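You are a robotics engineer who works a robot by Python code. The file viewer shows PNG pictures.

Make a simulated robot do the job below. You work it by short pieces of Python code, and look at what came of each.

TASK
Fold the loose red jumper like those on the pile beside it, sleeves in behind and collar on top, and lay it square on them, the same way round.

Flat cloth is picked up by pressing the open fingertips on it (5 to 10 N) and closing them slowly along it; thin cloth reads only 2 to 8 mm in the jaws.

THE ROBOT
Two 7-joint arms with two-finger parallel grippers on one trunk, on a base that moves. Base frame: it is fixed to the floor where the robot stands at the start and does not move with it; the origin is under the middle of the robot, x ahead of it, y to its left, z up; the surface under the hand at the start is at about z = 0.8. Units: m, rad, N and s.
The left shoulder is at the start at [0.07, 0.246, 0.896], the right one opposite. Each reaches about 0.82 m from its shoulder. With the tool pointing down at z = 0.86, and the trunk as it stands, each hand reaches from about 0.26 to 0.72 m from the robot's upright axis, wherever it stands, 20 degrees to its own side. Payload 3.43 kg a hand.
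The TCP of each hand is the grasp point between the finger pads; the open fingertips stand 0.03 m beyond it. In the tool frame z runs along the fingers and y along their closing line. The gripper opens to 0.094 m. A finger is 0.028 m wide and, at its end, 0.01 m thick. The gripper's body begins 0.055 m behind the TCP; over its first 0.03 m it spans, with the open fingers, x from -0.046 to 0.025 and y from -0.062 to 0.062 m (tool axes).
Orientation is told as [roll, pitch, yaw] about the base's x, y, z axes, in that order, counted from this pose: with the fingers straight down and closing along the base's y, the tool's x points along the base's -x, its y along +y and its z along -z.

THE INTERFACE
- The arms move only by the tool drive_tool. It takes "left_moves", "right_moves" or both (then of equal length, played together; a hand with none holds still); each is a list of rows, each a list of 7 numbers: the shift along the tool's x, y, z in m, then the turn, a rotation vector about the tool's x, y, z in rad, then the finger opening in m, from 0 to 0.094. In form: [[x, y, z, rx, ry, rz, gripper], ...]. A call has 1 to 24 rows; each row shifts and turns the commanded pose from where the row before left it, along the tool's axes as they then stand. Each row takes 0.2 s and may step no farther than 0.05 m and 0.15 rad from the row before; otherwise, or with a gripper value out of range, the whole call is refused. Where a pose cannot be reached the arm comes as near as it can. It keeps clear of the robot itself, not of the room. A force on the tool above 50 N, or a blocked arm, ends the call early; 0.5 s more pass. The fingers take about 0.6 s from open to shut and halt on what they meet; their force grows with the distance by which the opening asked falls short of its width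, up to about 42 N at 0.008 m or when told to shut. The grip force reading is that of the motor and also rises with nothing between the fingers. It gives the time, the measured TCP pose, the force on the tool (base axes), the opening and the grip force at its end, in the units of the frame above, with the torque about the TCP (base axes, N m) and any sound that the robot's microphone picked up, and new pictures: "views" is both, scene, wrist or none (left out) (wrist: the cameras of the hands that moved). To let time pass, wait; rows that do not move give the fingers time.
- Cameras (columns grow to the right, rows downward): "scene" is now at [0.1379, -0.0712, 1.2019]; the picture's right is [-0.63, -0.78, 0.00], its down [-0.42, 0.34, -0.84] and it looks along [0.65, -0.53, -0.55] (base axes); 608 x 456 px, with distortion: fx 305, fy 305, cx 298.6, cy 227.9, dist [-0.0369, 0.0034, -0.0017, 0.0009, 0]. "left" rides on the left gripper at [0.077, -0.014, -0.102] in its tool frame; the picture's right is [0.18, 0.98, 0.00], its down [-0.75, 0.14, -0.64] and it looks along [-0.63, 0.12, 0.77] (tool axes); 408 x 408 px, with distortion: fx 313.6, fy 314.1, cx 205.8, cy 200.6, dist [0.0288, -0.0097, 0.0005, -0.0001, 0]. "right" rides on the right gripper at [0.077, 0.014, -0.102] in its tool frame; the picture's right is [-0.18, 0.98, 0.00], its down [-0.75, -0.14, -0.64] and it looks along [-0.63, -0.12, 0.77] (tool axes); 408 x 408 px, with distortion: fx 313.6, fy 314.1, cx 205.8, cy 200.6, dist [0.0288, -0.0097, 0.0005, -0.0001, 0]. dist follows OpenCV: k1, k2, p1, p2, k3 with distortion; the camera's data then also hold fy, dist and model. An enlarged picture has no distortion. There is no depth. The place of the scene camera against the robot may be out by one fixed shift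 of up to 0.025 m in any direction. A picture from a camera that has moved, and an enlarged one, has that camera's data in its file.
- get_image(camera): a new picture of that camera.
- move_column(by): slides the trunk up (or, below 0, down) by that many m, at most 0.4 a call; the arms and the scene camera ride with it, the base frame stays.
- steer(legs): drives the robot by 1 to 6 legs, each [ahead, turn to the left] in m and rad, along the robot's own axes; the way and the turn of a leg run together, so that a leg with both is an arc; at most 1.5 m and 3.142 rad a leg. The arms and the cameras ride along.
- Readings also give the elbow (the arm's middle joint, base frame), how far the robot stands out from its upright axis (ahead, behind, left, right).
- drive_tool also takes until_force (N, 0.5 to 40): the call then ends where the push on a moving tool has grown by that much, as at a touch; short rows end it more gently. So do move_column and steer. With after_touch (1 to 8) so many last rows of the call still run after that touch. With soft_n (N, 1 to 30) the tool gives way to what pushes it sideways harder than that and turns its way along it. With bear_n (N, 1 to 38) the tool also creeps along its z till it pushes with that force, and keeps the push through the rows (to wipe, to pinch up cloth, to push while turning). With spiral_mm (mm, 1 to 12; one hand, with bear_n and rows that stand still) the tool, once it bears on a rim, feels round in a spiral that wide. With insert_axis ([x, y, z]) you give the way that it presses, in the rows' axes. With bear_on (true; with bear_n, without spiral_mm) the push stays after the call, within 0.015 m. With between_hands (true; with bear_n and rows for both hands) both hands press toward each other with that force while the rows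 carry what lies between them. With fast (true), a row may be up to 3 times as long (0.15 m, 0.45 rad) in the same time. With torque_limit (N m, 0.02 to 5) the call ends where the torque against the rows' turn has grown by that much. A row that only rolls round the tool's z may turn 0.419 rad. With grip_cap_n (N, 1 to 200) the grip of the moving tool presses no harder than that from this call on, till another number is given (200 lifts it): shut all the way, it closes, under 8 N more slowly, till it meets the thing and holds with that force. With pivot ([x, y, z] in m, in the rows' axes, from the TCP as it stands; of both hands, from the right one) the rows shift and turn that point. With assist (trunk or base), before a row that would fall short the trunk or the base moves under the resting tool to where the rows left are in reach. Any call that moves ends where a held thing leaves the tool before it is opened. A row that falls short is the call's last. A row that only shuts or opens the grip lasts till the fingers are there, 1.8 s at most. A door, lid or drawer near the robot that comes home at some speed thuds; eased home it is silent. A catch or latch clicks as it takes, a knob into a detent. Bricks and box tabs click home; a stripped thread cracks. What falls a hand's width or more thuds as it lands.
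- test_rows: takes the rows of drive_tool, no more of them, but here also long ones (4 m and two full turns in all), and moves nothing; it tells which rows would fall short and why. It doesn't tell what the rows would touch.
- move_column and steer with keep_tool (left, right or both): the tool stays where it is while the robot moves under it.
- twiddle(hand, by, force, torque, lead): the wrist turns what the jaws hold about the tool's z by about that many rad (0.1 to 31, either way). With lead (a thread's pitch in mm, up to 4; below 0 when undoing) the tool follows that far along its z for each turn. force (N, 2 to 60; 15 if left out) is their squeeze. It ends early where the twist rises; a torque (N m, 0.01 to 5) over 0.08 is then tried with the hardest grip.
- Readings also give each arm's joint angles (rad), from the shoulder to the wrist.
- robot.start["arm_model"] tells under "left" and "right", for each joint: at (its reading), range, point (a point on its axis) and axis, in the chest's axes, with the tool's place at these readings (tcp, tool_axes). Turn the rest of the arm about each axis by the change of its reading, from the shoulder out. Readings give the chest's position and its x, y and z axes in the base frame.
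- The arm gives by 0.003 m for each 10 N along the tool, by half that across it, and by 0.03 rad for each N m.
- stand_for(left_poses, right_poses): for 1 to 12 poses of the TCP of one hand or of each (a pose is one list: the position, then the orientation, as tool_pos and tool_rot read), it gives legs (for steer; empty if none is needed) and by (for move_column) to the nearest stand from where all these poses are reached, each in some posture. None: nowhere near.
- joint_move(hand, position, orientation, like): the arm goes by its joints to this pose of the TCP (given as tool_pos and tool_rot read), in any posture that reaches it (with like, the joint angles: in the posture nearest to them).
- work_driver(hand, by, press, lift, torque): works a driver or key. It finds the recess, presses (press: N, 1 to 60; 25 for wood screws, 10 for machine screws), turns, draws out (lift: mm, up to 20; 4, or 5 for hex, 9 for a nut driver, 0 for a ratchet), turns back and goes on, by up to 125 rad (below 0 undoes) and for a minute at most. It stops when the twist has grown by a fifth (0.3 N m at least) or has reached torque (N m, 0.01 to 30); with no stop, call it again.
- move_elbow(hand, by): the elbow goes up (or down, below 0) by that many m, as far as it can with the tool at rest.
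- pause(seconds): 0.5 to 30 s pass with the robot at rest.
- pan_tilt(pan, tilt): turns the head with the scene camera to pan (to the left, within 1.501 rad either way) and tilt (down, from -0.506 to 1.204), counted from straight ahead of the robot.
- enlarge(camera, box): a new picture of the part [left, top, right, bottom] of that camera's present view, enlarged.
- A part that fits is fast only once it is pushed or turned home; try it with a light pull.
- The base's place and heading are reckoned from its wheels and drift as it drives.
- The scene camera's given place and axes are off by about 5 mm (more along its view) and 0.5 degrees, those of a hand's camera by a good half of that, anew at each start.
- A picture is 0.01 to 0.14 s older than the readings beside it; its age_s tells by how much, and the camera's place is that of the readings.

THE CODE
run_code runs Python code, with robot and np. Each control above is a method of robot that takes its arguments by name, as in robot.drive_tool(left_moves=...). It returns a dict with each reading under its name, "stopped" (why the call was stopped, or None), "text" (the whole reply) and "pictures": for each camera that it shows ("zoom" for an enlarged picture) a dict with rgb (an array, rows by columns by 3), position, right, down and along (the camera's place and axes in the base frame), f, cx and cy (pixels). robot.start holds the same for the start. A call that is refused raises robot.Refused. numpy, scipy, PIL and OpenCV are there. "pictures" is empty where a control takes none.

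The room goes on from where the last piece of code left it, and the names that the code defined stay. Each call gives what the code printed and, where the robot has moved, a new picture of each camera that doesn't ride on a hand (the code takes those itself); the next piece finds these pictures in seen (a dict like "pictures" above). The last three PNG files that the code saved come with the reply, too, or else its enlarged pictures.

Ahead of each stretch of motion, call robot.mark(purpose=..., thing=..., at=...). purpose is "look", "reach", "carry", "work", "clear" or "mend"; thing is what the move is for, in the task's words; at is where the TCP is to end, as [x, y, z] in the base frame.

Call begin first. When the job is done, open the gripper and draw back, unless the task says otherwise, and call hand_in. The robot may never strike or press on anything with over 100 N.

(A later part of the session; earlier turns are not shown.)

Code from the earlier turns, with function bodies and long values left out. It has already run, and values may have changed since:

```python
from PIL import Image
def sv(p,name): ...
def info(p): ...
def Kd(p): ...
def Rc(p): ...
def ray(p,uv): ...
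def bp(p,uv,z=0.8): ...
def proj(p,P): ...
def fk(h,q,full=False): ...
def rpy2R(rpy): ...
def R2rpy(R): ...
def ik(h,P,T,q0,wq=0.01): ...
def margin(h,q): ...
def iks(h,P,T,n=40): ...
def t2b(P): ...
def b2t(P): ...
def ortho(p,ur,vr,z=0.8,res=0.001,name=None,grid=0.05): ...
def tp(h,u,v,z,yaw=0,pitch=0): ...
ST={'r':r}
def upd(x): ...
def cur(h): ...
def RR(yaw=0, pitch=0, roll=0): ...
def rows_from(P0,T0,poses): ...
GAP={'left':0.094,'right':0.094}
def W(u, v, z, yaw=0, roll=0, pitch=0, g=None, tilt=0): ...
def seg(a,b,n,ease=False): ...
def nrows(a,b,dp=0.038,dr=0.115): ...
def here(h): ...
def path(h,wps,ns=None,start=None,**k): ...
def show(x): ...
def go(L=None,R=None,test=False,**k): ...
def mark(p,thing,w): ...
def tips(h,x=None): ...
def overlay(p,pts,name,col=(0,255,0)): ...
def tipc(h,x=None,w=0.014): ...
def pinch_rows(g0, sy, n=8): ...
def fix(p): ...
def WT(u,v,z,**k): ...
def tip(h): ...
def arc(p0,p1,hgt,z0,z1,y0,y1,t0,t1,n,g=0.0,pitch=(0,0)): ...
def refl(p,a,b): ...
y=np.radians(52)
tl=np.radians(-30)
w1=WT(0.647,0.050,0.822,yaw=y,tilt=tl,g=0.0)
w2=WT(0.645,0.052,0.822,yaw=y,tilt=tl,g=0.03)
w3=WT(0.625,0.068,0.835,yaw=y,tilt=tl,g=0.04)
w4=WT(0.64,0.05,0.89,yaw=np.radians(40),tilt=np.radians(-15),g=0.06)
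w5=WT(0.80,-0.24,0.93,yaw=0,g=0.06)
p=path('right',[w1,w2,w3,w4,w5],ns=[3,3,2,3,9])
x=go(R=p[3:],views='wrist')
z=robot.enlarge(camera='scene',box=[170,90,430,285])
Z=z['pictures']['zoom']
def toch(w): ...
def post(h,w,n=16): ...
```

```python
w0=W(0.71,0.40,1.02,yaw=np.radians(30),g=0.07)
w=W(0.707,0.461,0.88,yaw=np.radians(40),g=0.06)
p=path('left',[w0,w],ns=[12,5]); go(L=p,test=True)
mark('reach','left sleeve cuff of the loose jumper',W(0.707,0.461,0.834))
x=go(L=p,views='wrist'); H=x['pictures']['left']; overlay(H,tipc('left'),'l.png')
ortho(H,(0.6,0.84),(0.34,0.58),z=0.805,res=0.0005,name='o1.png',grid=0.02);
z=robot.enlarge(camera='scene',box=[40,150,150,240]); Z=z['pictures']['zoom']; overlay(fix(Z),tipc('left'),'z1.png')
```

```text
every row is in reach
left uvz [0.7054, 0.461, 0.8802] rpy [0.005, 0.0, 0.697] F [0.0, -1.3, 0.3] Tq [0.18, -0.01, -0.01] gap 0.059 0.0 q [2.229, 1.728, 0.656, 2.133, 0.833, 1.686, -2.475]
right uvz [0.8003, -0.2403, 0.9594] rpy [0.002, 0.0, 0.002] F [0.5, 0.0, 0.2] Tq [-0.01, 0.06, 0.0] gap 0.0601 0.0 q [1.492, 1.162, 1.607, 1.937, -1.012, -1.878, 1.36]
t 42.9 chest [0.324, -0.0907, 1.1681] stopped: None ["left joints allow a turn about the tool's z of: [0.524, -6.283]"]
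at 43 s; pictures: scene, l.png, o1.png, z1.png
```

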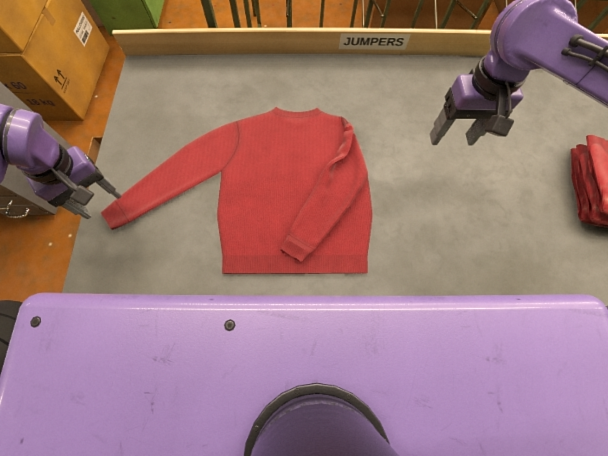

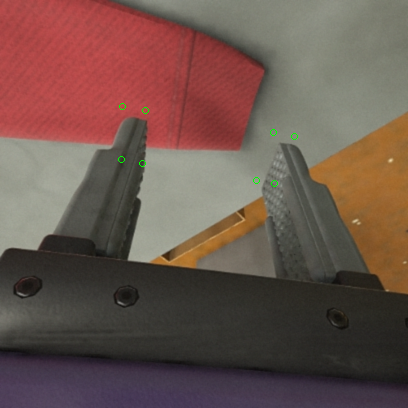

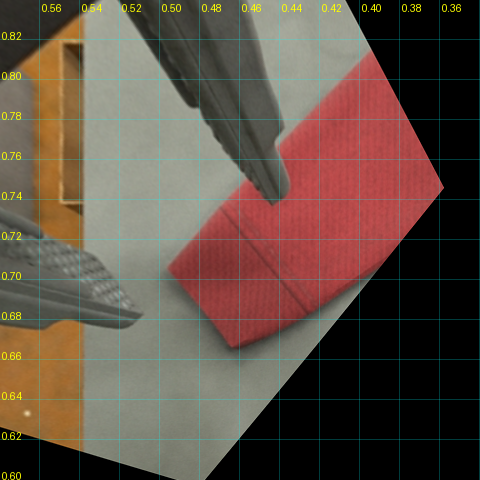

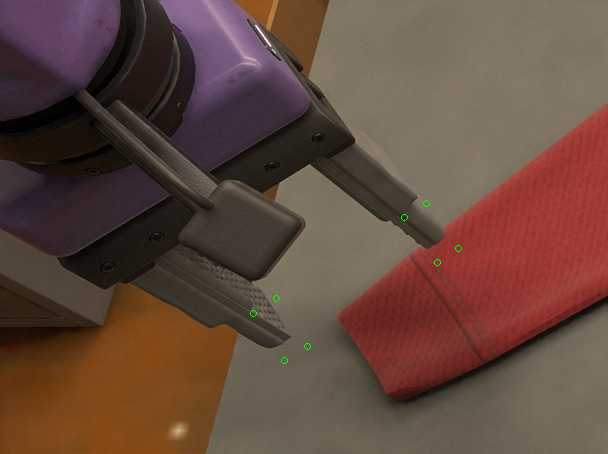

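```python
SH=np.array([-0.0195,0.007,-0.001])
w=W(0.702,0.459,0.836,yaw=np.radians(39),g=0.06)
x=go(L=path('left',[w],ns=[4]))
robot.mark(purpose='work',thing='left sleeve cuff of the loose jumper',at=t2b([0.719,0.438,0.833]).tolist())
x=upd(robot.drive_tool(left_moves=pinch_rows(0.06,-1),bear_n=7,views='wrist')); GAP['left']=0; show(x)
sv(x['pictures']['left'],'l.png')
z=robot.enlarge(camera='scene',box=[60,150,170,240]); sv(z['pictures']['zoom'],'z1.png')
```

```text
left uvz [0.7024, 0.459, 0.8357] rpy [-0.004, -0.002, 0.685] F [0.2, -0.9, -0.3] Tq [0.12, 0.03, 0.0] gap 0.059 0.1 q [2.203, 1.669, 0.529, 2.091, 0.88, 1.475, -2.375]
right uvz [0.8004, -0.2402, 0.9594] rpy [0.002, 0.0, 0.002] F [0.3, -0.4, 0.3] Tq [0.06, 0.03, 0.0] gap 0.0601 0.1 q [1.492, 1.162, 1.607, 1.937, -1.012, -1.878, 1.36]
t 44.3 chest [0.324, -0.0906, 1.1681] stopped: None ["left joints allow a turn about the tool's z of: [0.524, -6.283]"]
left uvz [0.7198, 0.4375, 0.8323] rpy [-0.005, 0.005, 0.683] F [-0.4, -0.4, 5.6] Tq [0.07, -0.08, -0.01] gap 0.0052 8.4 q [2.183, 1.482, 0.487, 2.056, 1.019, 1.33, -2.234]
right uvz [0.7999, -0.2403, 0.9596] rpy [0.002, 0.0, 0.002] F [0.0, -0.4, 0.3] Tq [0.05, 0.0, -0.01] gap 0.0601 0.0 q [1.492, 1.162, 1.607, 1.937, -1.012, -1.878, 1.36]
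t 47.2 chest [0.3234, -0.0905, 1.1681] stopped: None ["left joints allow a turn about the tool's z of: [0.873, -5.236]"]
at 47 s; pictures: scene, l.png, z1.png
```

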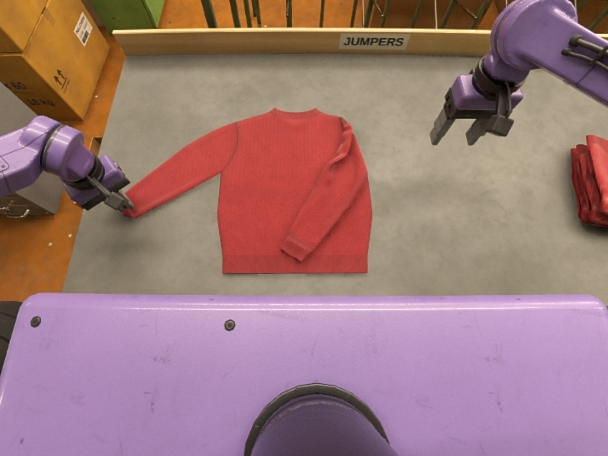

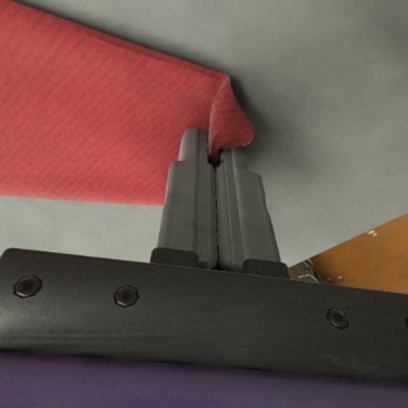

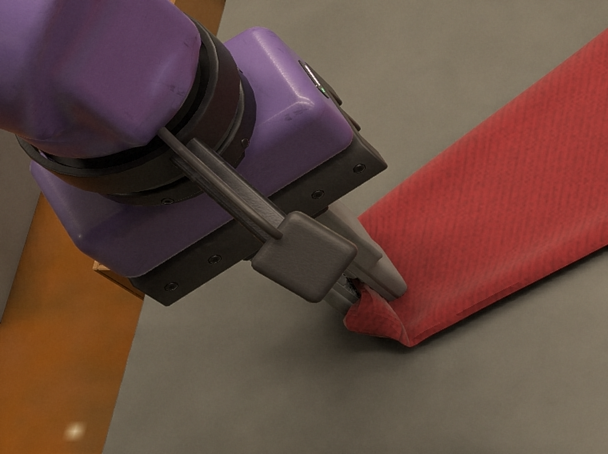

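```python
p0=tip('left')[:2]; p1=(0.650,0.078)
A2=arc(p0,p1,0.165,0.803,0.828,np.radians(39),np.radians(-52),0,np.radians(30),22)
# keep the top of the arc no nearer than the mirror path, so the underarm seam does not drag the body
A2=[(P+t2b([0.008*np.sin(np.pi*(i+1)/22),0,0]),T,g) for i,(P,T,g) in enumerate(A2)]
for P,T,g in A2[::3]:
    t=b2t(P+0.03*T[:,2]); print(np.round(t,3),round(np.linalg.norm(t-[0.808,0.234,0.803]),3),round(np.linalg.norm(t-[0.957,0.207,0.803]),3))
go(L=A2,test=True)
mark('work','left sleeve of the loose jumper',A2[-1])
x=go(L=A2,views='wrist'); sv(x['pictures']['left'],'l.png')
z=robot.enlarge(camera='scene',box=[170,90,410,290]); sv(z['pictures']['zoom'],'z1.png')
```

```text
[0.721 0.435 0.827] 0.221 0.33
[0.719 0.409 0.894] 0.216 0.325
[0.71  0.355 0.948] 0.212 0.322
[0.698 0.283 0.977] 0.212 0.321
[0.683 0.207 0.977] 0.216 0.325
[0.668 0.14  0.948] 0.223 0.33
[0.656 0.094 0.895] 0.226 0.334
[0.65  0.078 0.828] 0.223 0.334
every row is in reach
left uvz [0.6376, 0.0682, 0.8502] rpy [0.527, -0.003, -0.905] F [1.1, -0.6, 1.6] Tq [0.05, 0.25, 0.09] gap 0.005 7.5 q [1.913, -0.164, 0.927, 2.105, 0.92, 1.567, -2.25]
right uvz [0.8004, -0.2404, 0.9593] rpy [0.002, 0.0, 0.002] F [0.4, -0.5, 0.6] Tq [0.08, 0.04, -0.03] gap 0.0601 0.0 q [1.491, 1.162, 1.607, 1.937, -1.014, -1.876, 1.358]
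t 52.1 chest [0.3238, -0.0908, 1.1691] stopped: None ["left joints allow a turn about the tool's z of: [0.873, -6.283]"]
at 52 s; pictures: scene, l.png, z1.png
```

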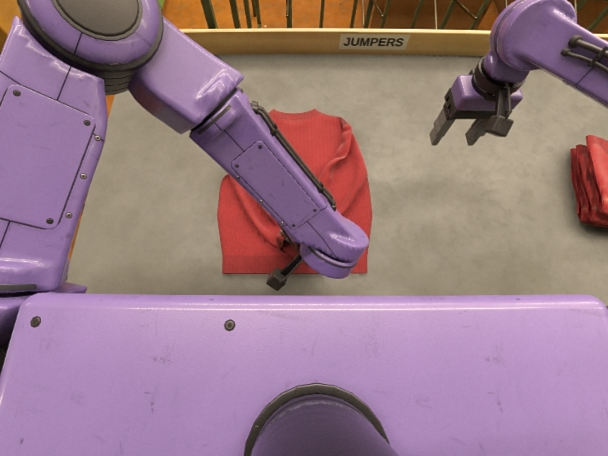

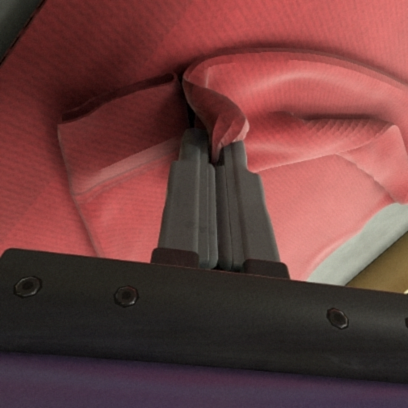

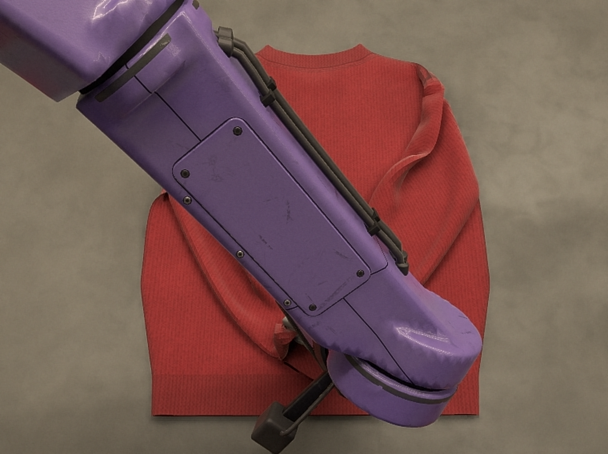

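```python
y=np.radians(-52); tl=np.radians(30)
w2=WT(0.648,0.076,0.828,yaw=y,tilt=tl,g=0.03)
w3=WT(0.628,0.060,0.842,yaw=y,tilt=tl,g=0.04)
w4=WT(0.645,0.08,0.895,yaw=np.radians(-40),tilt=np.radians(15),g=0.06)
w5=WT(0.84,0.33,0.93,yaw=np.radians(5),g=0.06)
p=path('left',[w2,w3,w4,w5],ns=[3,2,3,9]); go(L=p,test=True)
mark('clear','left sleeve of the loose jumper',w5)
x=go(L=p,views='wrist')
z=robot.enlarge(camera='scene',box=[170,90,430,285]); Z=z['pictures']['zoom']; sv(Z,'z1.png')
ortho(fix(Z),(0.53,1.05),(-0.2,0.32),z=0.808,res=0.0007,name='o1.png');
```

```text
every row is in reach
left uvz [0.8408, 0.3302, 0.9602] rpy [0.002, 0.005, 0.081] F [-0.8, -1.8, -0.5] Tq [0.23, -0.11, 0.0] gap 0.0601 0.1 q [2.077, 0.955, 0.895, 1.791, 1.363, 1.518, -2.789]
right uvz [0.8003, -0.2403, 0.9594] rpy [0.002, 0.0, 0.002] F [0.2, -0.3, 0.5] Tq [0.04, 0.02, 0.0] gap 0.0601 0.0 q [1.492, 1.162, 1.607, 1.937, -1.012, -1.878, 1.36]
t 56.1 chest [0.3239, -0.0908, 1.1681] stopped: None ["left joints allow a turn about the tool's z of: [0.175, -5.934]"]
at 56 s; pictures: scene, z1.png, o1.png
```

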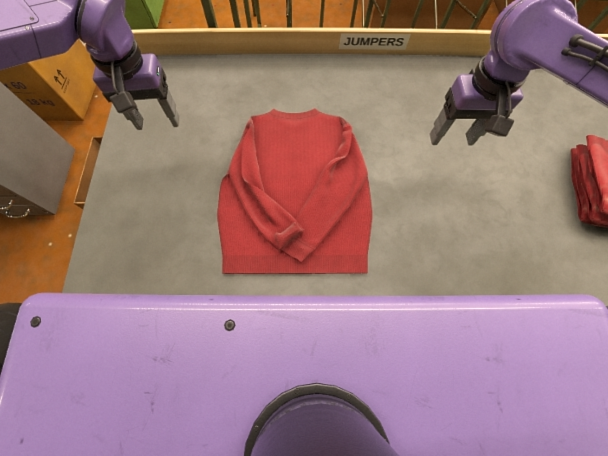

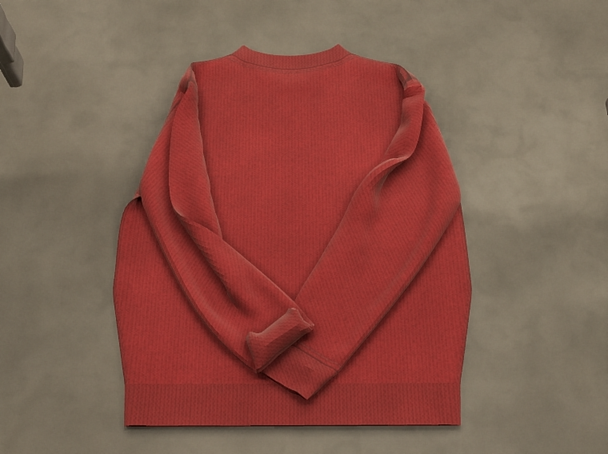

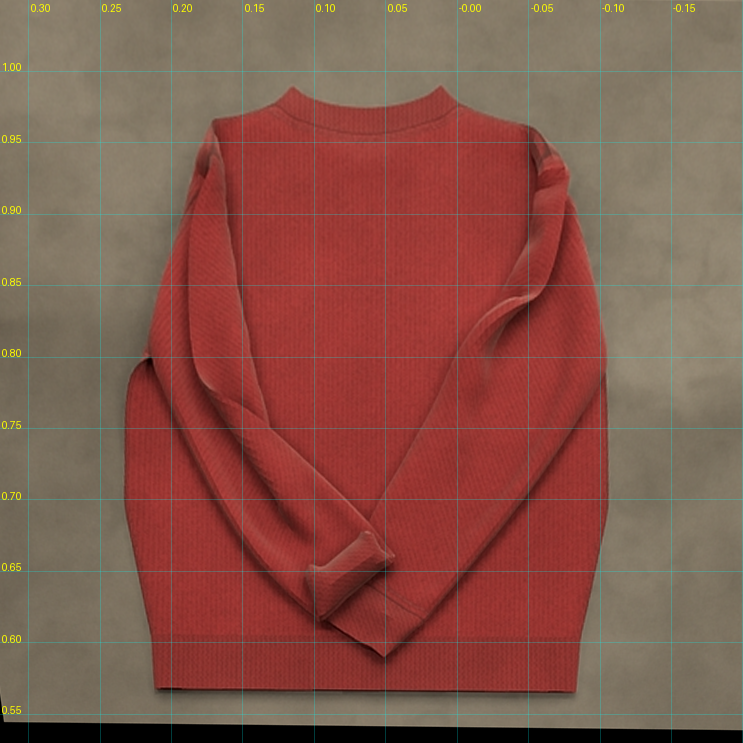

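```python
z=robot.enlarge(camera='scene',box=[240,195,340,270]); sv(z['pictures']['zoom'],'z1.png')
z=robot.enlarge(camera='scene',box=[200,100,330,200]); sv(z['pictures']['zoom'],'z2.png')
z=robot.get_image(camera='left'); sv(z['pictures']['left'],'l.png')
```

```text
at 56 s; pictures: z1.png, z2.png, l.png
```

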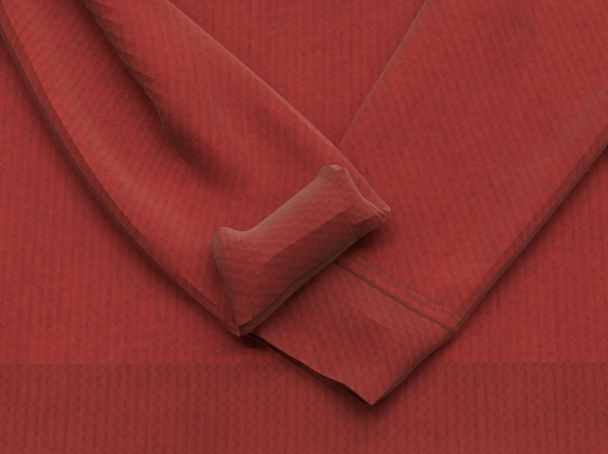

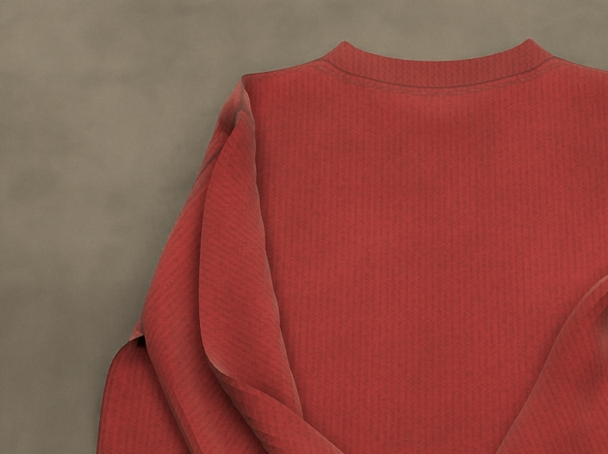

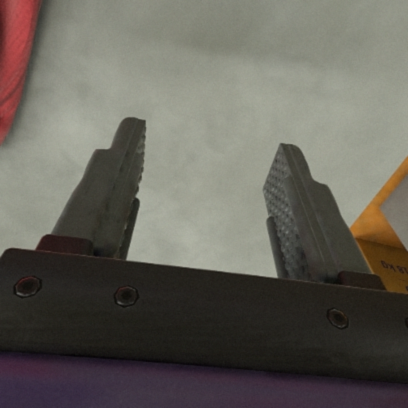

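```python
d=np.radians
def pair(wl,wr,ns=None,sl=None,sr=None,**k):
    a=sl or here('left'); b=sr or here('right'); L=[];R=[]
    for i,(p,q) in enumerate(zip(wl,wr)):
        p=(p[0],p[1],a[2] if p[2] is None else p[2]); q=(q[0],q[1],b[2] if q[2] is None else q[2])
        n=ns[i] if ns else max(nrows(a,p,**k),nrows(b,q,**k))
        L+=seg(a,p,n); R+=seg(b,q,n); a,b=p,q
    return L,R
UF,UN=0.838,0.652
wl=WT(UF,0.196,0.845,tilt=d(-8),g=0.038); wr=WT(UN,0.209,0.84,tilt=d(-3),g=0.04)
L,R=pair([WT(0.84,0.22,0.885,tilt=d(-6),g=0.04),wl],[WT(0.66,0.15,0.88,g=0.04),wr],ns=[11,4])
L2=arc((UF,0.182),(UF,0.125),0.022,0.81,0.832,0,0,d(-8),d(45),10); R2=arc((UN,0.192),(UN,0.125),0.022,0.804,0.826,0,0,d(-3),d(45),10)
go(L[::2]+L[-1:]+L2,R[::2]+R[-1:]+R2,test=True)
```

```text
every row is in reach
at 56 s; pictures: scene
```

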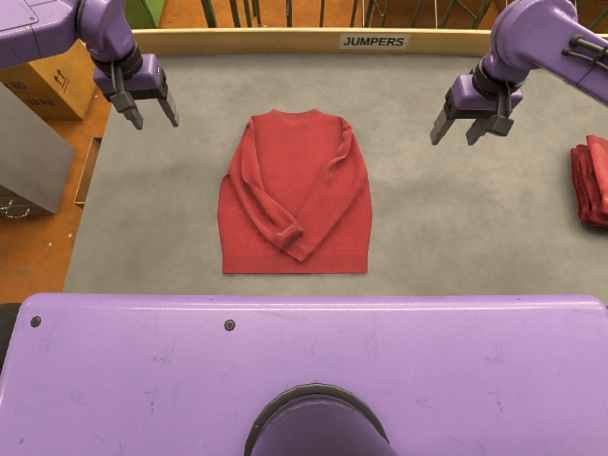

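```python
mark('reach','left side edge of the loose jumper',wl)
x=go(L,R,views='wrist'); HL=x['pictures']['left']; HR=x['pictures']['right']
a=ortho(HL,(0.74,1.0),(0.06,0.32),z=0.81,res=0.0005,name='o1.png',grid=0.02)
b=ortho(HR,(0.54,0.80),(0.06,0.32),z=0.805,res=0.0005,name='o2.png',grid=0.02)
Image.fromarray(np.hstack([HL['rgb'],HR['rgb']])).save('lr.png')
```

```text
left uvz [0.8391, 0.1998, 0.8742] rpy [-0.138, 0.002, 0.002] F [0.2, -0.7, -0.3] Tq [0.09, 0.03, 0.0] gap 0.0391 0.2 q [1.758, 0.7, 1.037, 1.723, 1.417, 1.213, -2.539]
right uvz [0.6525, 0.2111, 0.8697] rpy [-0.058, 0.0, -0.001] F [0.6, -1.1, 0.0] Tq [0.15, 0.06, -0.01] gap 0.0401 0.1 q [1.405, -0.211, 1.382, 1.492, -1.168, -1.763, 2.265]
t 59.7 chest [0.3241, -0.0904, 1.1692] stopped: None ["left joints allow a turn about the tool's z of: [0.349, -5.585]", "right joints allow a turn about the tool's z of: [0.873, -5.411]"]
at 60 s; pictures: scene, o1.png, o2.png, lr.png
```

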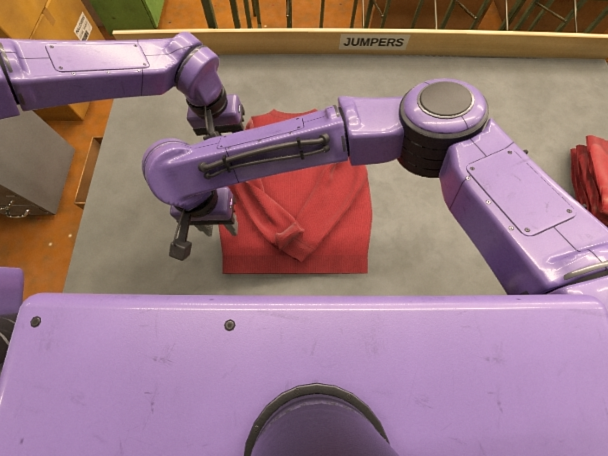

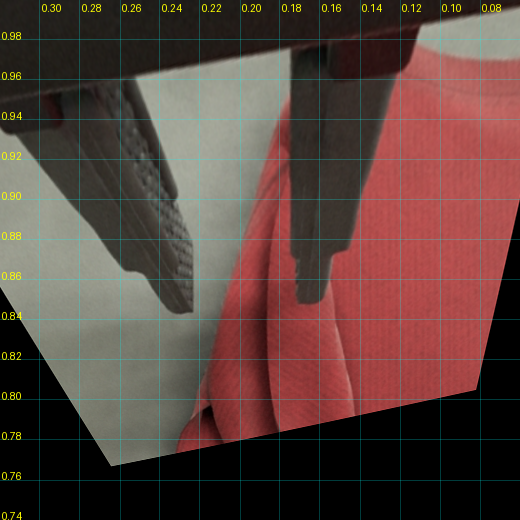

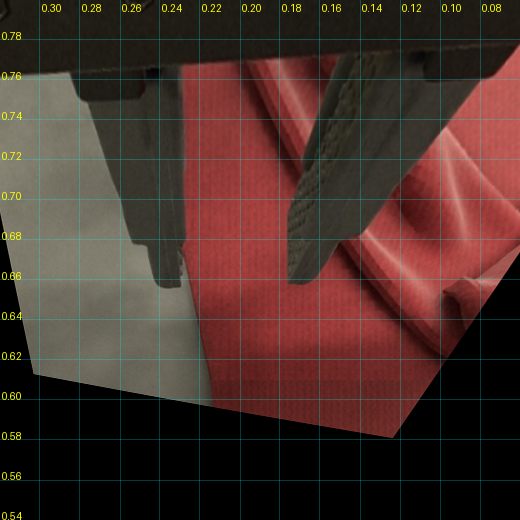

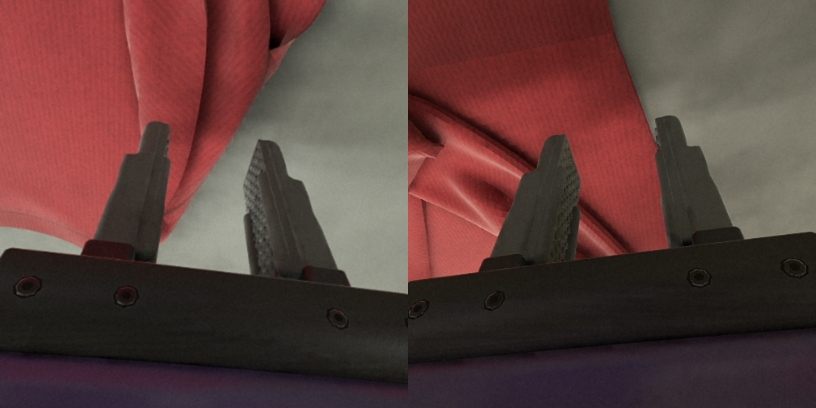

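```python
wl=WT(UF,0.198,0.810,tilt=d(-8),g=0.039); wr=WT(UN,0.212,0.805,tilt=d(-3),g=0.04)
x=go(*pair([wl],[wr],ns=[4]))
robot.mark(purpose='work',thing='left side edge of the loose jumper',at=t2b([UF,0.185,0.836]).tolist())
x=upd(robot.drive_tool(left_moves=[[0,0,0,0,0,0,0.039]]+pinch_rows(0.039,-1,5),right_moves=[[0,0,0,0,0,0,0.04]]+pinch_rows(0.04,-1,5),bear_n=7,views='wrist')); GAP['left']=GAP['right']=0; show(x)
def lr(x,name='lr.png'): Image.fromarray(np.hstack([x['pictures']['left']['rgb'],x['pictures']['right']['rgb']])).resize((1224,612),Image.LANCZOS).save(name)
lr(x); print(tip('left'),tip('right'))
```

```text
left uvz [0.8377, 0.202, 0.8398] rpy [-0.138, -0.005, 0.002] F [-0.1, -0.6, 0.3] Tq [0.09, -0.03, 0.01] gap 0.0391 0.0 q [1.693, 0.686, 1.019, 1.695, 1.389, 1.141, -2.512]
right uvz [0.6514, 0.2138, 0.8355] rpy [-0.047, 0.0, -0.001] F [0.6, -0.9, 0.8] Tq [0.13, 0.07, 0.0] gap 0.0401 0.1 q [1.339, -0.225, 1.34, 1.447, -1.251, -1.702, 2.225]
t 61.0 chest [0.324, -0.0904, 1.1676] stopped: None ["left joints allow a turn about the tool's z of: [0.349, -5.585]", "right joints allow a turn about the tool's z of: [0.873, -5.236]"]
left uvz [0.8377, 0.1851, 0.8348] rpy [-0.14, -0.005, 0.006] F [0.6, 0.9, 5.4] Tq [0.09, 0.08, 0.0] gap 0.005 6.0 q [1.672, 0.635, 1.03, 1.669, 1.389, 1.133, -2.477]
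right uvz [0.6512, 0.1973, 0.8331] rpy [-0.042, 0.005, 0.001] F [0.3, 0.2, 6.7] Tq [0.07, 0.06, 0.01] gap 0.005 9.9 q [1.354, -0.168, 1.325, 1.515, -1.258, -1.672, 2.222]
t 63.4 chest [0.3229, -0.0899, 1.1676] stopped: None ["left joints allow a turn about the tool's z of: [0.524, -5.585]", "right joints allow a turn about the tool's z of: [0.873, -5.236]"]
[0.83788594 0.18087973 0.80509389] [0.6510699  0.19607877 0.80312683]
at 63 s; pictures: scene, lr.png
```

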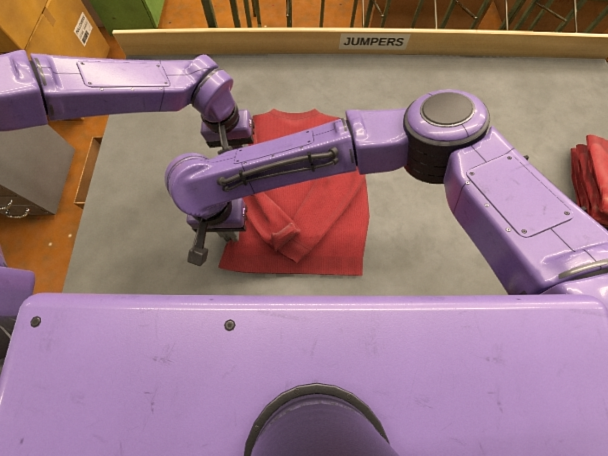

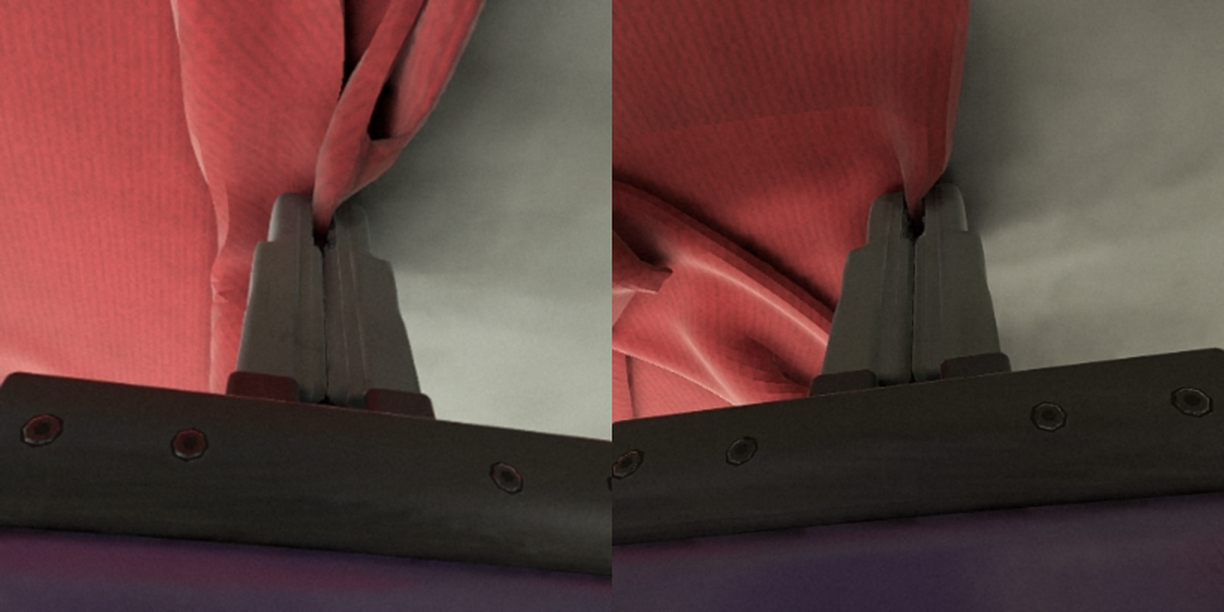

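```python
tl_,tr_=tip('left'),tip('right')
L2=arc(tl_[:2],(UF,0.125),0.024,tl_[2],0.830,0,0,d(-8),d(45),12); R2=arc(tr_[:2],(UN,0.130),0.024,tr_[2],0.826,0,0,d(-3),d(45),12)
go(L2,R2,test=True)
mark('work','left side of the loose jumper',L2[-1])
x=go(L2,R2,views='wrist'); lr(x)
z=robot.enlarge(camera='scene',box=[170,90,430,285]); Z=z['pictures']['zoom']; sv(Z,'z1.png')
```

```text
every row is in reach
left uvz [0.8383, 0.1035, 0.8479] rpy [0.782, -0.002, -0.003] F [0.0, -2.6, -0.1] Tq [0.25, 0.03, 0.07] gap 0.0034 42.4 q [1.689, -0.309, 0.658, 1.018, 1.288, 1.939, -2.625]
right uvz [0.6522, 0.1078, 0.8448] rpy [0.773, -0.005, 0.002] F [-0.3, 1.2, 1.0] Tq [-0.14, -0.01, -0.08] gap 0.0043 8.4 q [1.014, 0.668, 1.487, 2.126, -1.895, -0.791, 1.667]
t 66.4 chest [0.3241, -0.0902, 1.1688] stopped: None ["left joints allow a turn about the tool's z of: [0.349, -6.283]", "right joints allow a turn about the tool's z of: [1.396, -5.76]"]
at 67 s; pictures: scene, lr.png, z1.png
```

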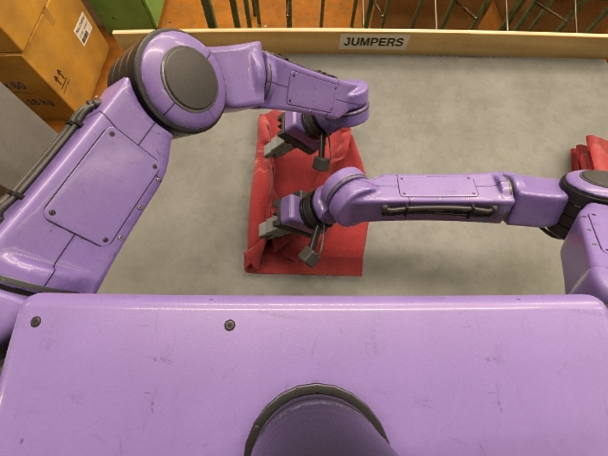

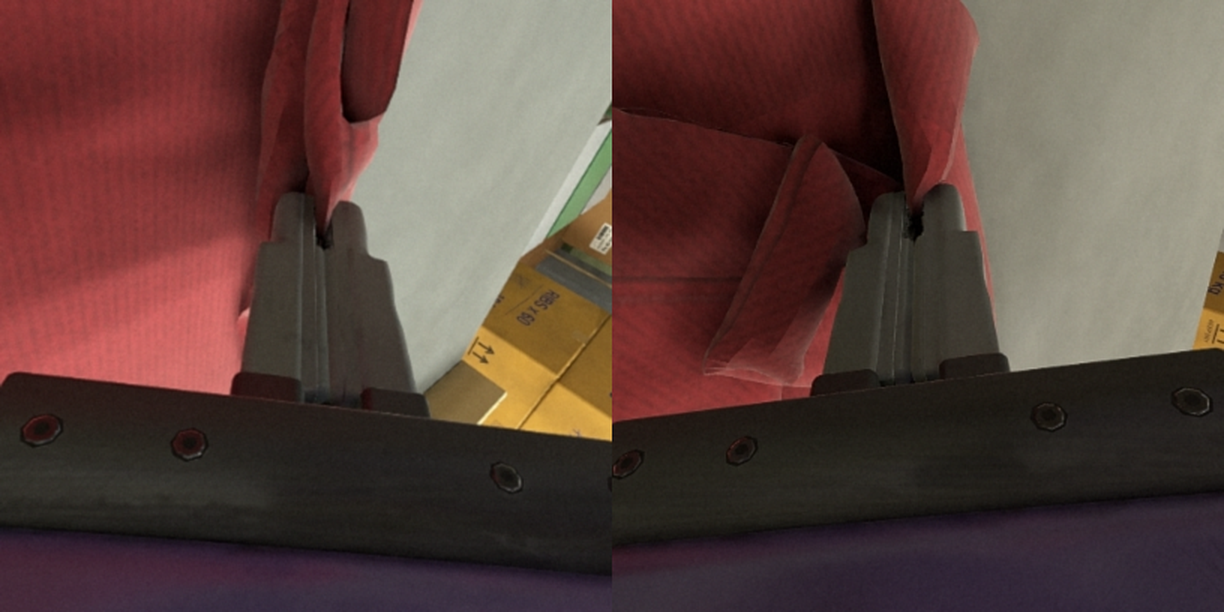

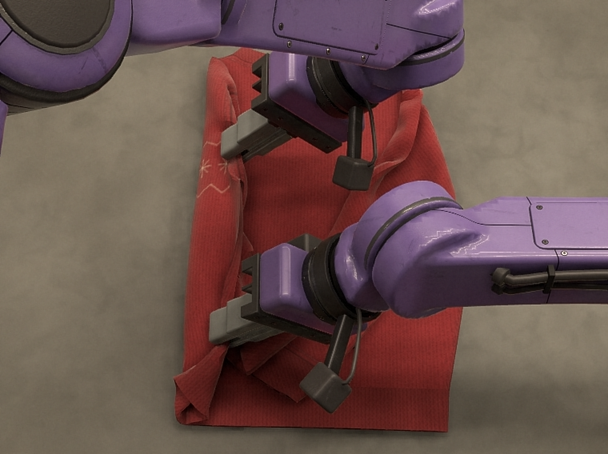

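```python
ortho(fix(Z),(0.53,1.05),(-0.2,0.32),z=0.81,res=0.0007,name='o1.png');
z=robot.enlarge(camera='scene',box=[225,205,325,280]); sv(z['pictures']['zoom'],'z1.png')
z=robot.enlarge(camera='scene',box=[225,105,335,190]); sv(z['pictures']['zoom'],'z2.png')
```

```text
at 67 s; pictures: o1.png, z1.png, z2.png
```

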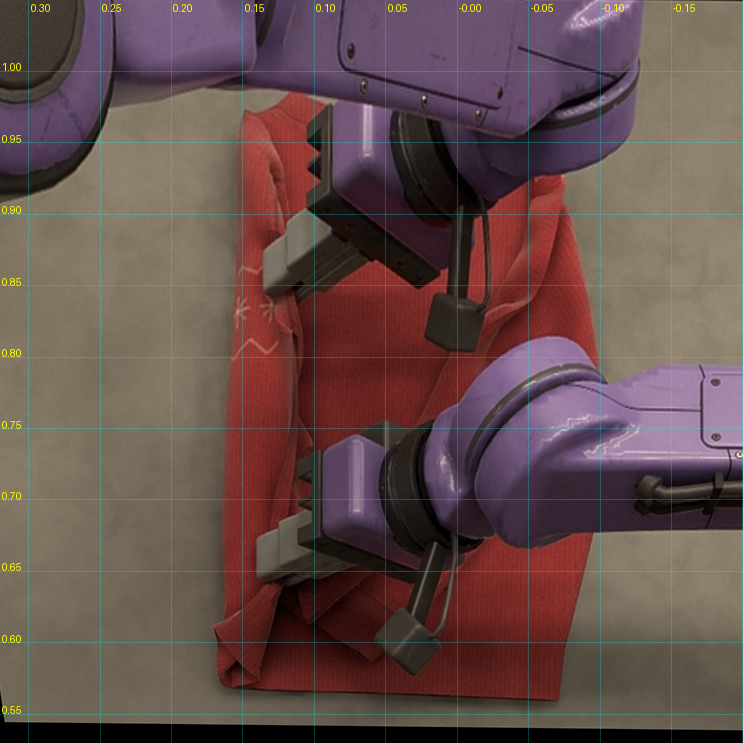

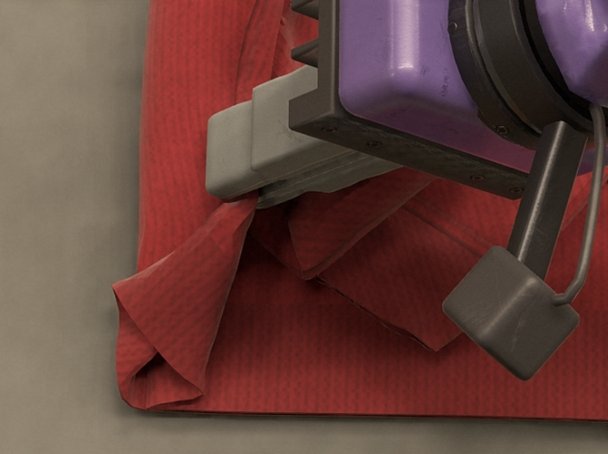

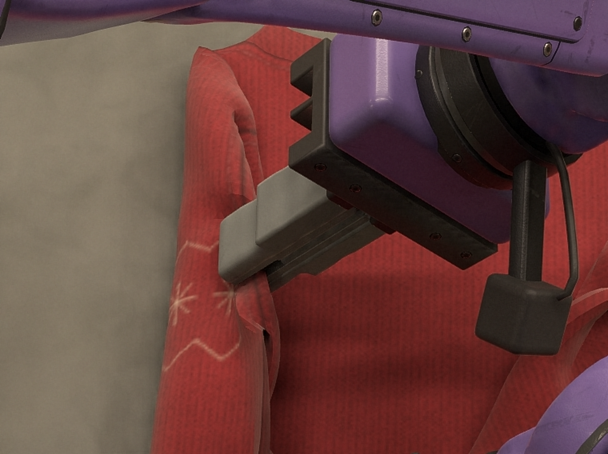

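```python
wl=[WT(UF,0.128,0.833,tilt=d(40),g=0.024),WT(UF,0.085,0.835,tilt=d(25),g=0.024),WT(UF,0.04,0.875,tilt=d(15),g=0.039),WT(0.85,-0.05,0.875,tilt=d(8),g=0.039)]
wr=[WT(UN,0.133,0.829,tilt=d(40),g=0.024),WT(UN-0.005,0.09,0.831,tilt=d(25),g=0.024),WT(UN-0.01,0.04,0.875,tilt=d(15),g=0.04),WT(0.63,-0.07,0.875,tilt=d(3),g=0.04)]
L,R=pair(wl,wr,ns=[3,4,3,4]); go(L,R,test=True)
mark('clear','left side of the loose jumper',wl[-1])
x=go(L,R,views='wrist'); lr(x); HL=x['pictures']['left']; HR=x['pictures']['right']
z=robot.enlarge(camera='scene',box=[170,90,430,285]); Z=z['pictures']['zoom']; sv(Z,'z1.png')
ortho(fix(Z),(0.53,1.05),(-0.2,0.32),z=0.81,res=0.0007,name='o1.png');
```

```text
every row is in reach
left uvz [0.8493, -0.0549, 0.904] rpy [0.143, 0.005, -0.001] F [0.1, -1.3, 0.1] Tq [0.19, 0.02, -0.02] gap 0.0387 0.0 q [1.681, -0.279, 1.091, 0.883, 1.429, 1.66, -2.546]
right uvz [0.6294, -0.0717, 0.904] rpy [0.059, 0.002, -0.006] F [-0.3, 0.0, 0.3] Tq [0.04, -0.06, -0.01] gap 0.0398 0.1 q [1.503, 0.934, 1.347, 2.466, -1.321, -1.639, 2.04]
t 70.0 chest [0.3242, -0.0907, 1.1675] stopped: None ["left joints allow a turn about the tool's z of: [0.349, -5.585]", "right joints allow a turn about the tool's z of: [1.047, -5.061]"]
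at 70 s; pictures: scene, lr.png, z1.png, o1.png
```

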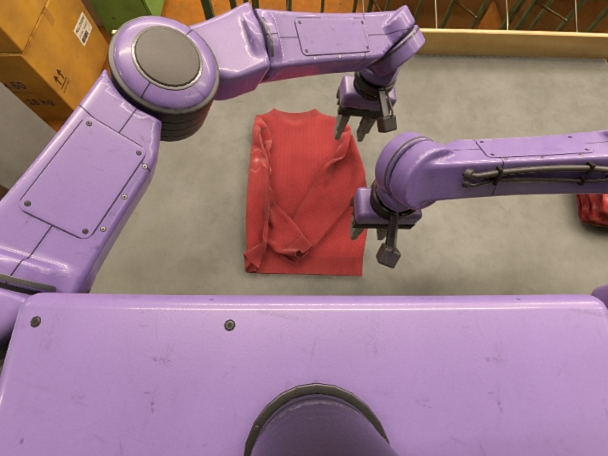

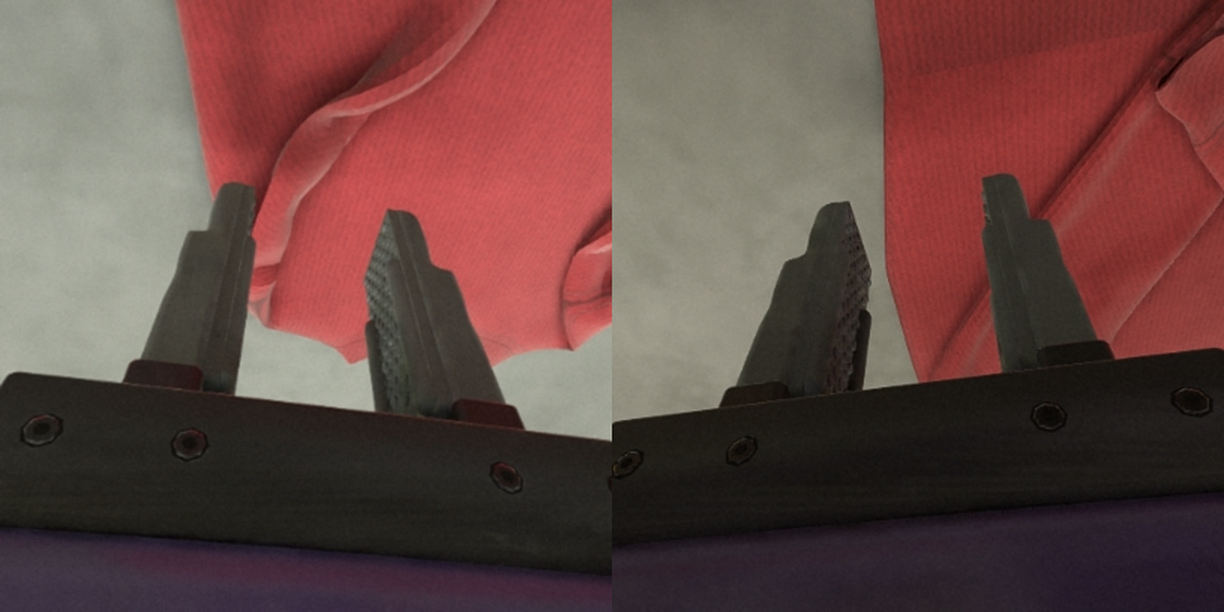

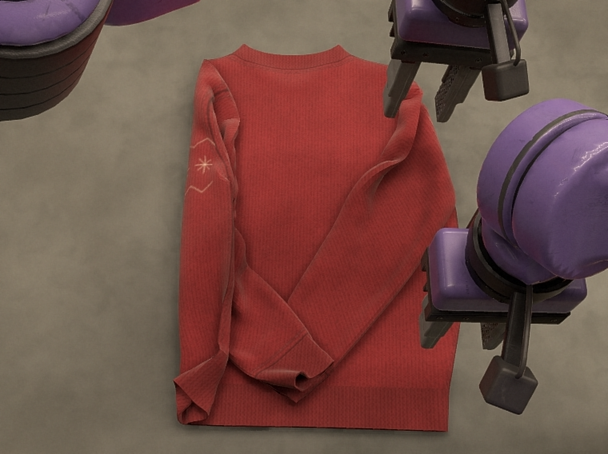

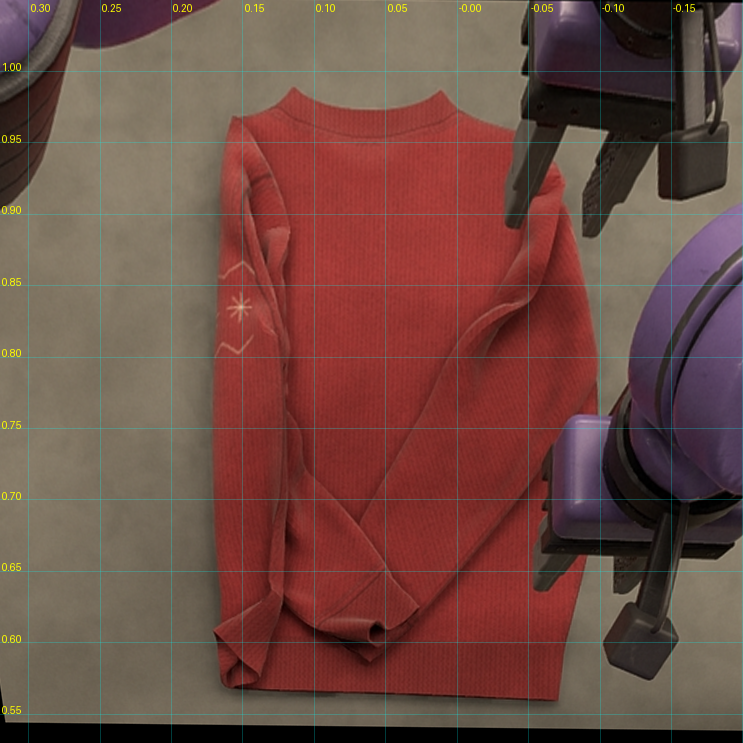

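```python
ortho(HL,(0.74,1.0),(-0.18,0.08),z=0.81,res=0.0005,name='o1.png',grid=0.02)
ortho(HR,(0.54,0.80),(-0.18,0.08),z=0.805,res=0.0005,name='o2.png',grid=0.02)
UF,UN=0.845,0.603
wl=WT(UF,-0.076,0.810,tilt=d(8),g=0.039); wr=WT(UN,-0.066,0.805,tilt=d(3),g=0.034)
L,R=pair([wl],[wr],ns=[5])
L2=arc((UF,-0.06),(UF,0.034),0.034,0.806,0.832,0,0,d(8),d(-45),12); R2=arc((UN,-0.052),(UN,0.028),0.028,0.803,0.822,0,0,d(3),d(-45),12)
go(L+L2,R+R2,test=True)
```

```text
every row is in reach
at 70 s; pictures: scene, o1.png, o2.png
```

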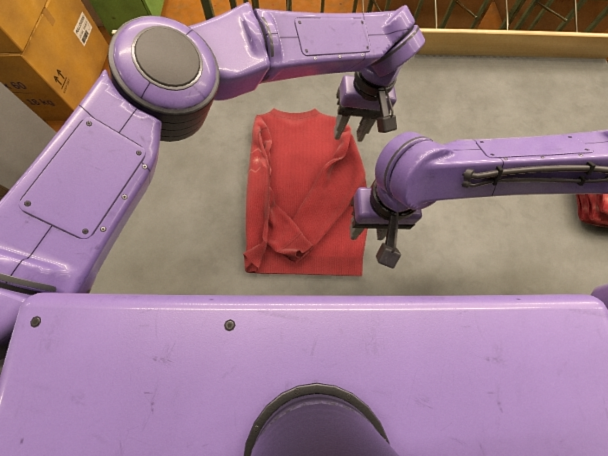

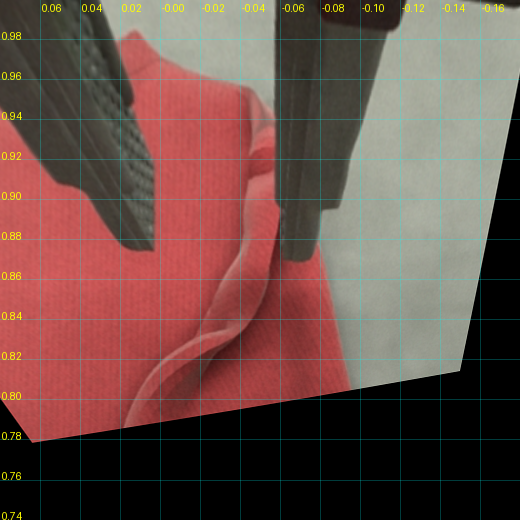

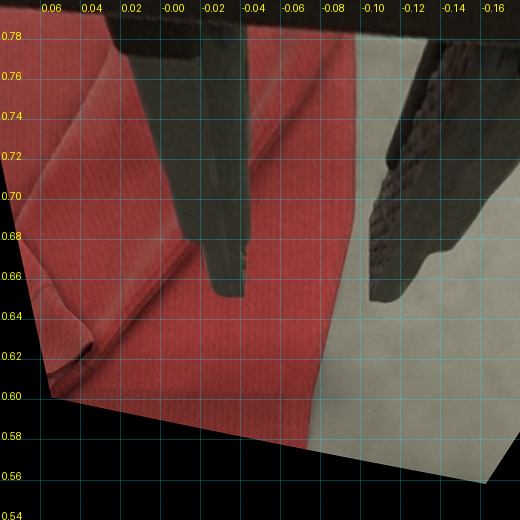

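```python
def pinch2(g0,sy,n=5,lead=1,still=3):
    gs=[g0]*still+list(np.linspace(g0,0.014,n+1)[1:])+[0.0]*3
    ge=np.maximum(np.array(gs),0.005); sh=np.r_[0,-np.diff(ge)/2]
    sh=np.r_[sh[lead:],np.zeros(lead)]
    return [[0,float(sy*s),0,0,0,0,float(g)] for s,g in zip(sh,gs)]
mark('reach','right side edge of the loose jumper',wl)
x=go(L,R)
robot.mark(purpose='work',thing='right side edge of the loose jumper',at=t2b([UF,-0.063,0.836]).tolist())
x=upd(robot.drive_tool(left_moves=pinch2(0.039,1),right_moves=pinch2(0.034,1),bear_n=7,views='wrist')); GAP['left']=GAP['right']=0; show(x)
lr(x); print(tip('left'),tip('right'))
```

```text
left uvz [0.8457, -0.0796, 0.84] rpy [0.143, -0.002, 0.001] F [-1.0, -0.7, -0.1] Tq [0.1, -0.12, -0.03] gap 0.0387 0.1 q [1.388, -0.405, 1.276, 0.597, 1.058, 1.716, -2.623]
right uvz [0.6028, -0.0678, 0.8351] rpy [0.058, 0.002, 0.002] F [-0.2, -0.3, 0.4] Tq [0.04, -0.04, -0.01] gap 0.0337 0.1 q [1.328, 0.887, 1.229, 2.436, -1.628, -1.552, 2.073]
t 72.0 chest [0.3241, -0.0906, 1.1679] stopped: None ["left joints allow a turn about the tool's z of: [0.349, -4.189]", "right joints allow a turn about the tool's z of: [0.873, -5.061]"]
left uvz [0.8449, -0.0625, 0.8349] rpy [0.138, -0.003, -0.001] F [-1.7, -2.6, 6.0] Tq [0.27, -0.04, -0.03] gap 0.005 10.6 q [1.398, -0.307, 1.278, 0.738, 1.054, 1.691, -2.567]
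right uvz [0.6018, -0.0533, 0.8331] rpy [0.058, -0.005, 0.002] F [-0.1, -1.7, 7.7] Tq [0.08, -0.07, -0.01] gap 0.0049 6.7 q [1.333, 0.817, 1.222, 2.412, -1.634, -1.552, 2.122]
t 79.2 chest [0.3227, -0.0903, 1.1679] stopped: None ["left joints allow a turn about the tool's z of: [0.349, -5.76]", "right joints allow a turn about the tool's z of: [0.873, -5.061]"]
[ 0.84495512 -0.05836376  0.80518534] [ 0.60194093 -0.05154033  0.80315082]
at 79 s; pictures: scene, lr.png
```

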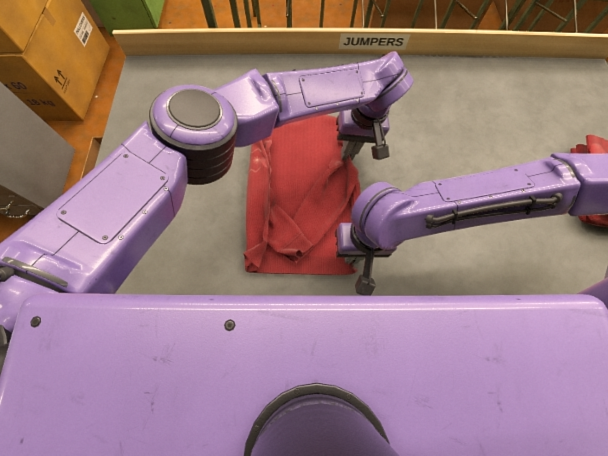

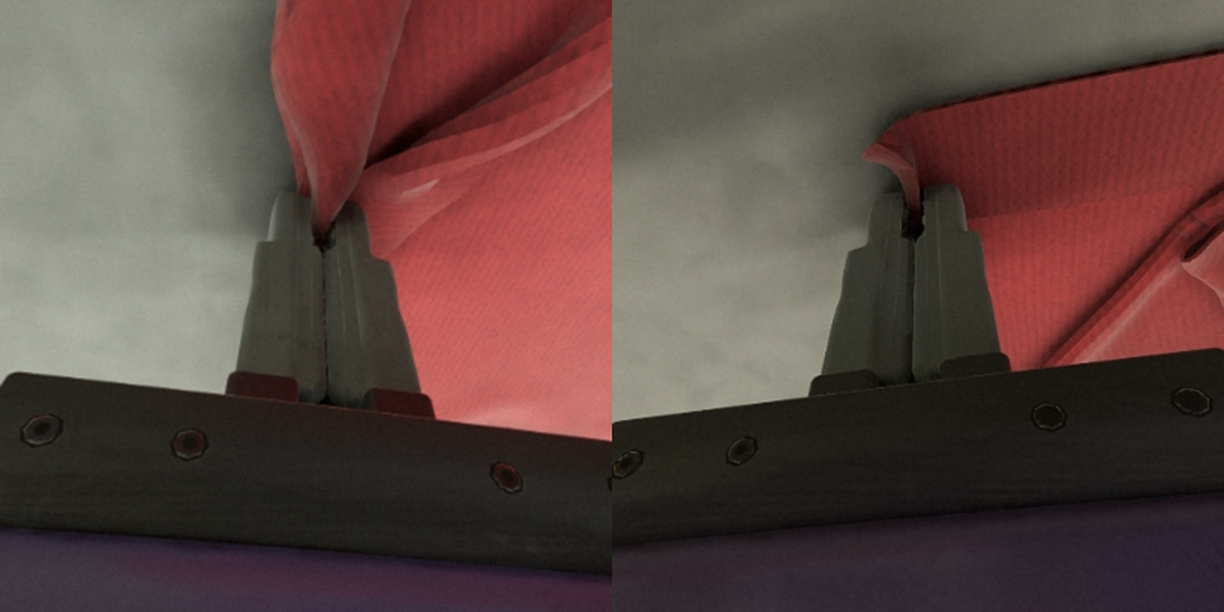

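```python
tl_,tr_=tip('left'),tip('right')
L2=arc(tl_[:2],(UF,0.032),0.032,tl_[2],0.830,0,0,d(8),d(-45),13); R2=arc(tr_[:2],(UN,0.030),0.028,tr_[2],0.822,0,0,d(3),d(-45),13)
go(L2,R2,test=True)
mark('work','right side of the loose jumper',L2[-1])
x=go(L2,R2,views='wrist'); lr(x)
z=robot.enlarge(camera='scene',box=[170,90,430,285]); Z=z['pictures']['zoom']; sv(Z,'z1.png')
ortho(fix(Z),(0.53,1.05),(-0.2,0.32),z=0.81,res=0.0007,name='o1.png');
```

```text
every row is in reach
left uvz [0.8457, 0.0543, 0.8484] rpy [-0.782, 0.004, 0.001] F [-0.8, 0.8, -1.6] Tq [-0.18, -0.06, 0.15] gap 0.0047 8.7 q [1.023, 0.606, 1.77, 1.539, 1.456, 1.002, -2.738]
right uvz [0.6035, 0.0511, 0.8398] rpy [-0.787, 0.002, 0.002] F [-0.4, -2.2, 1.1] Tq [0.26, -0.12, -0.04] gap 0.0027 41.8 q [1.593, -0.305, 0.995, 1.625, -0.583, -2.162, 2.611]
t 82.5 chest [0.324, -0.0908, 1.1685] stopped: None ["left joints allow a turn about the tool's z of: [0.175, -5.934]", "right joints allow a turn about the tool's z of: [0.524, -6.109]"]
at 83 s; pictures: scene, lr.png, z1.png, o1.png
```

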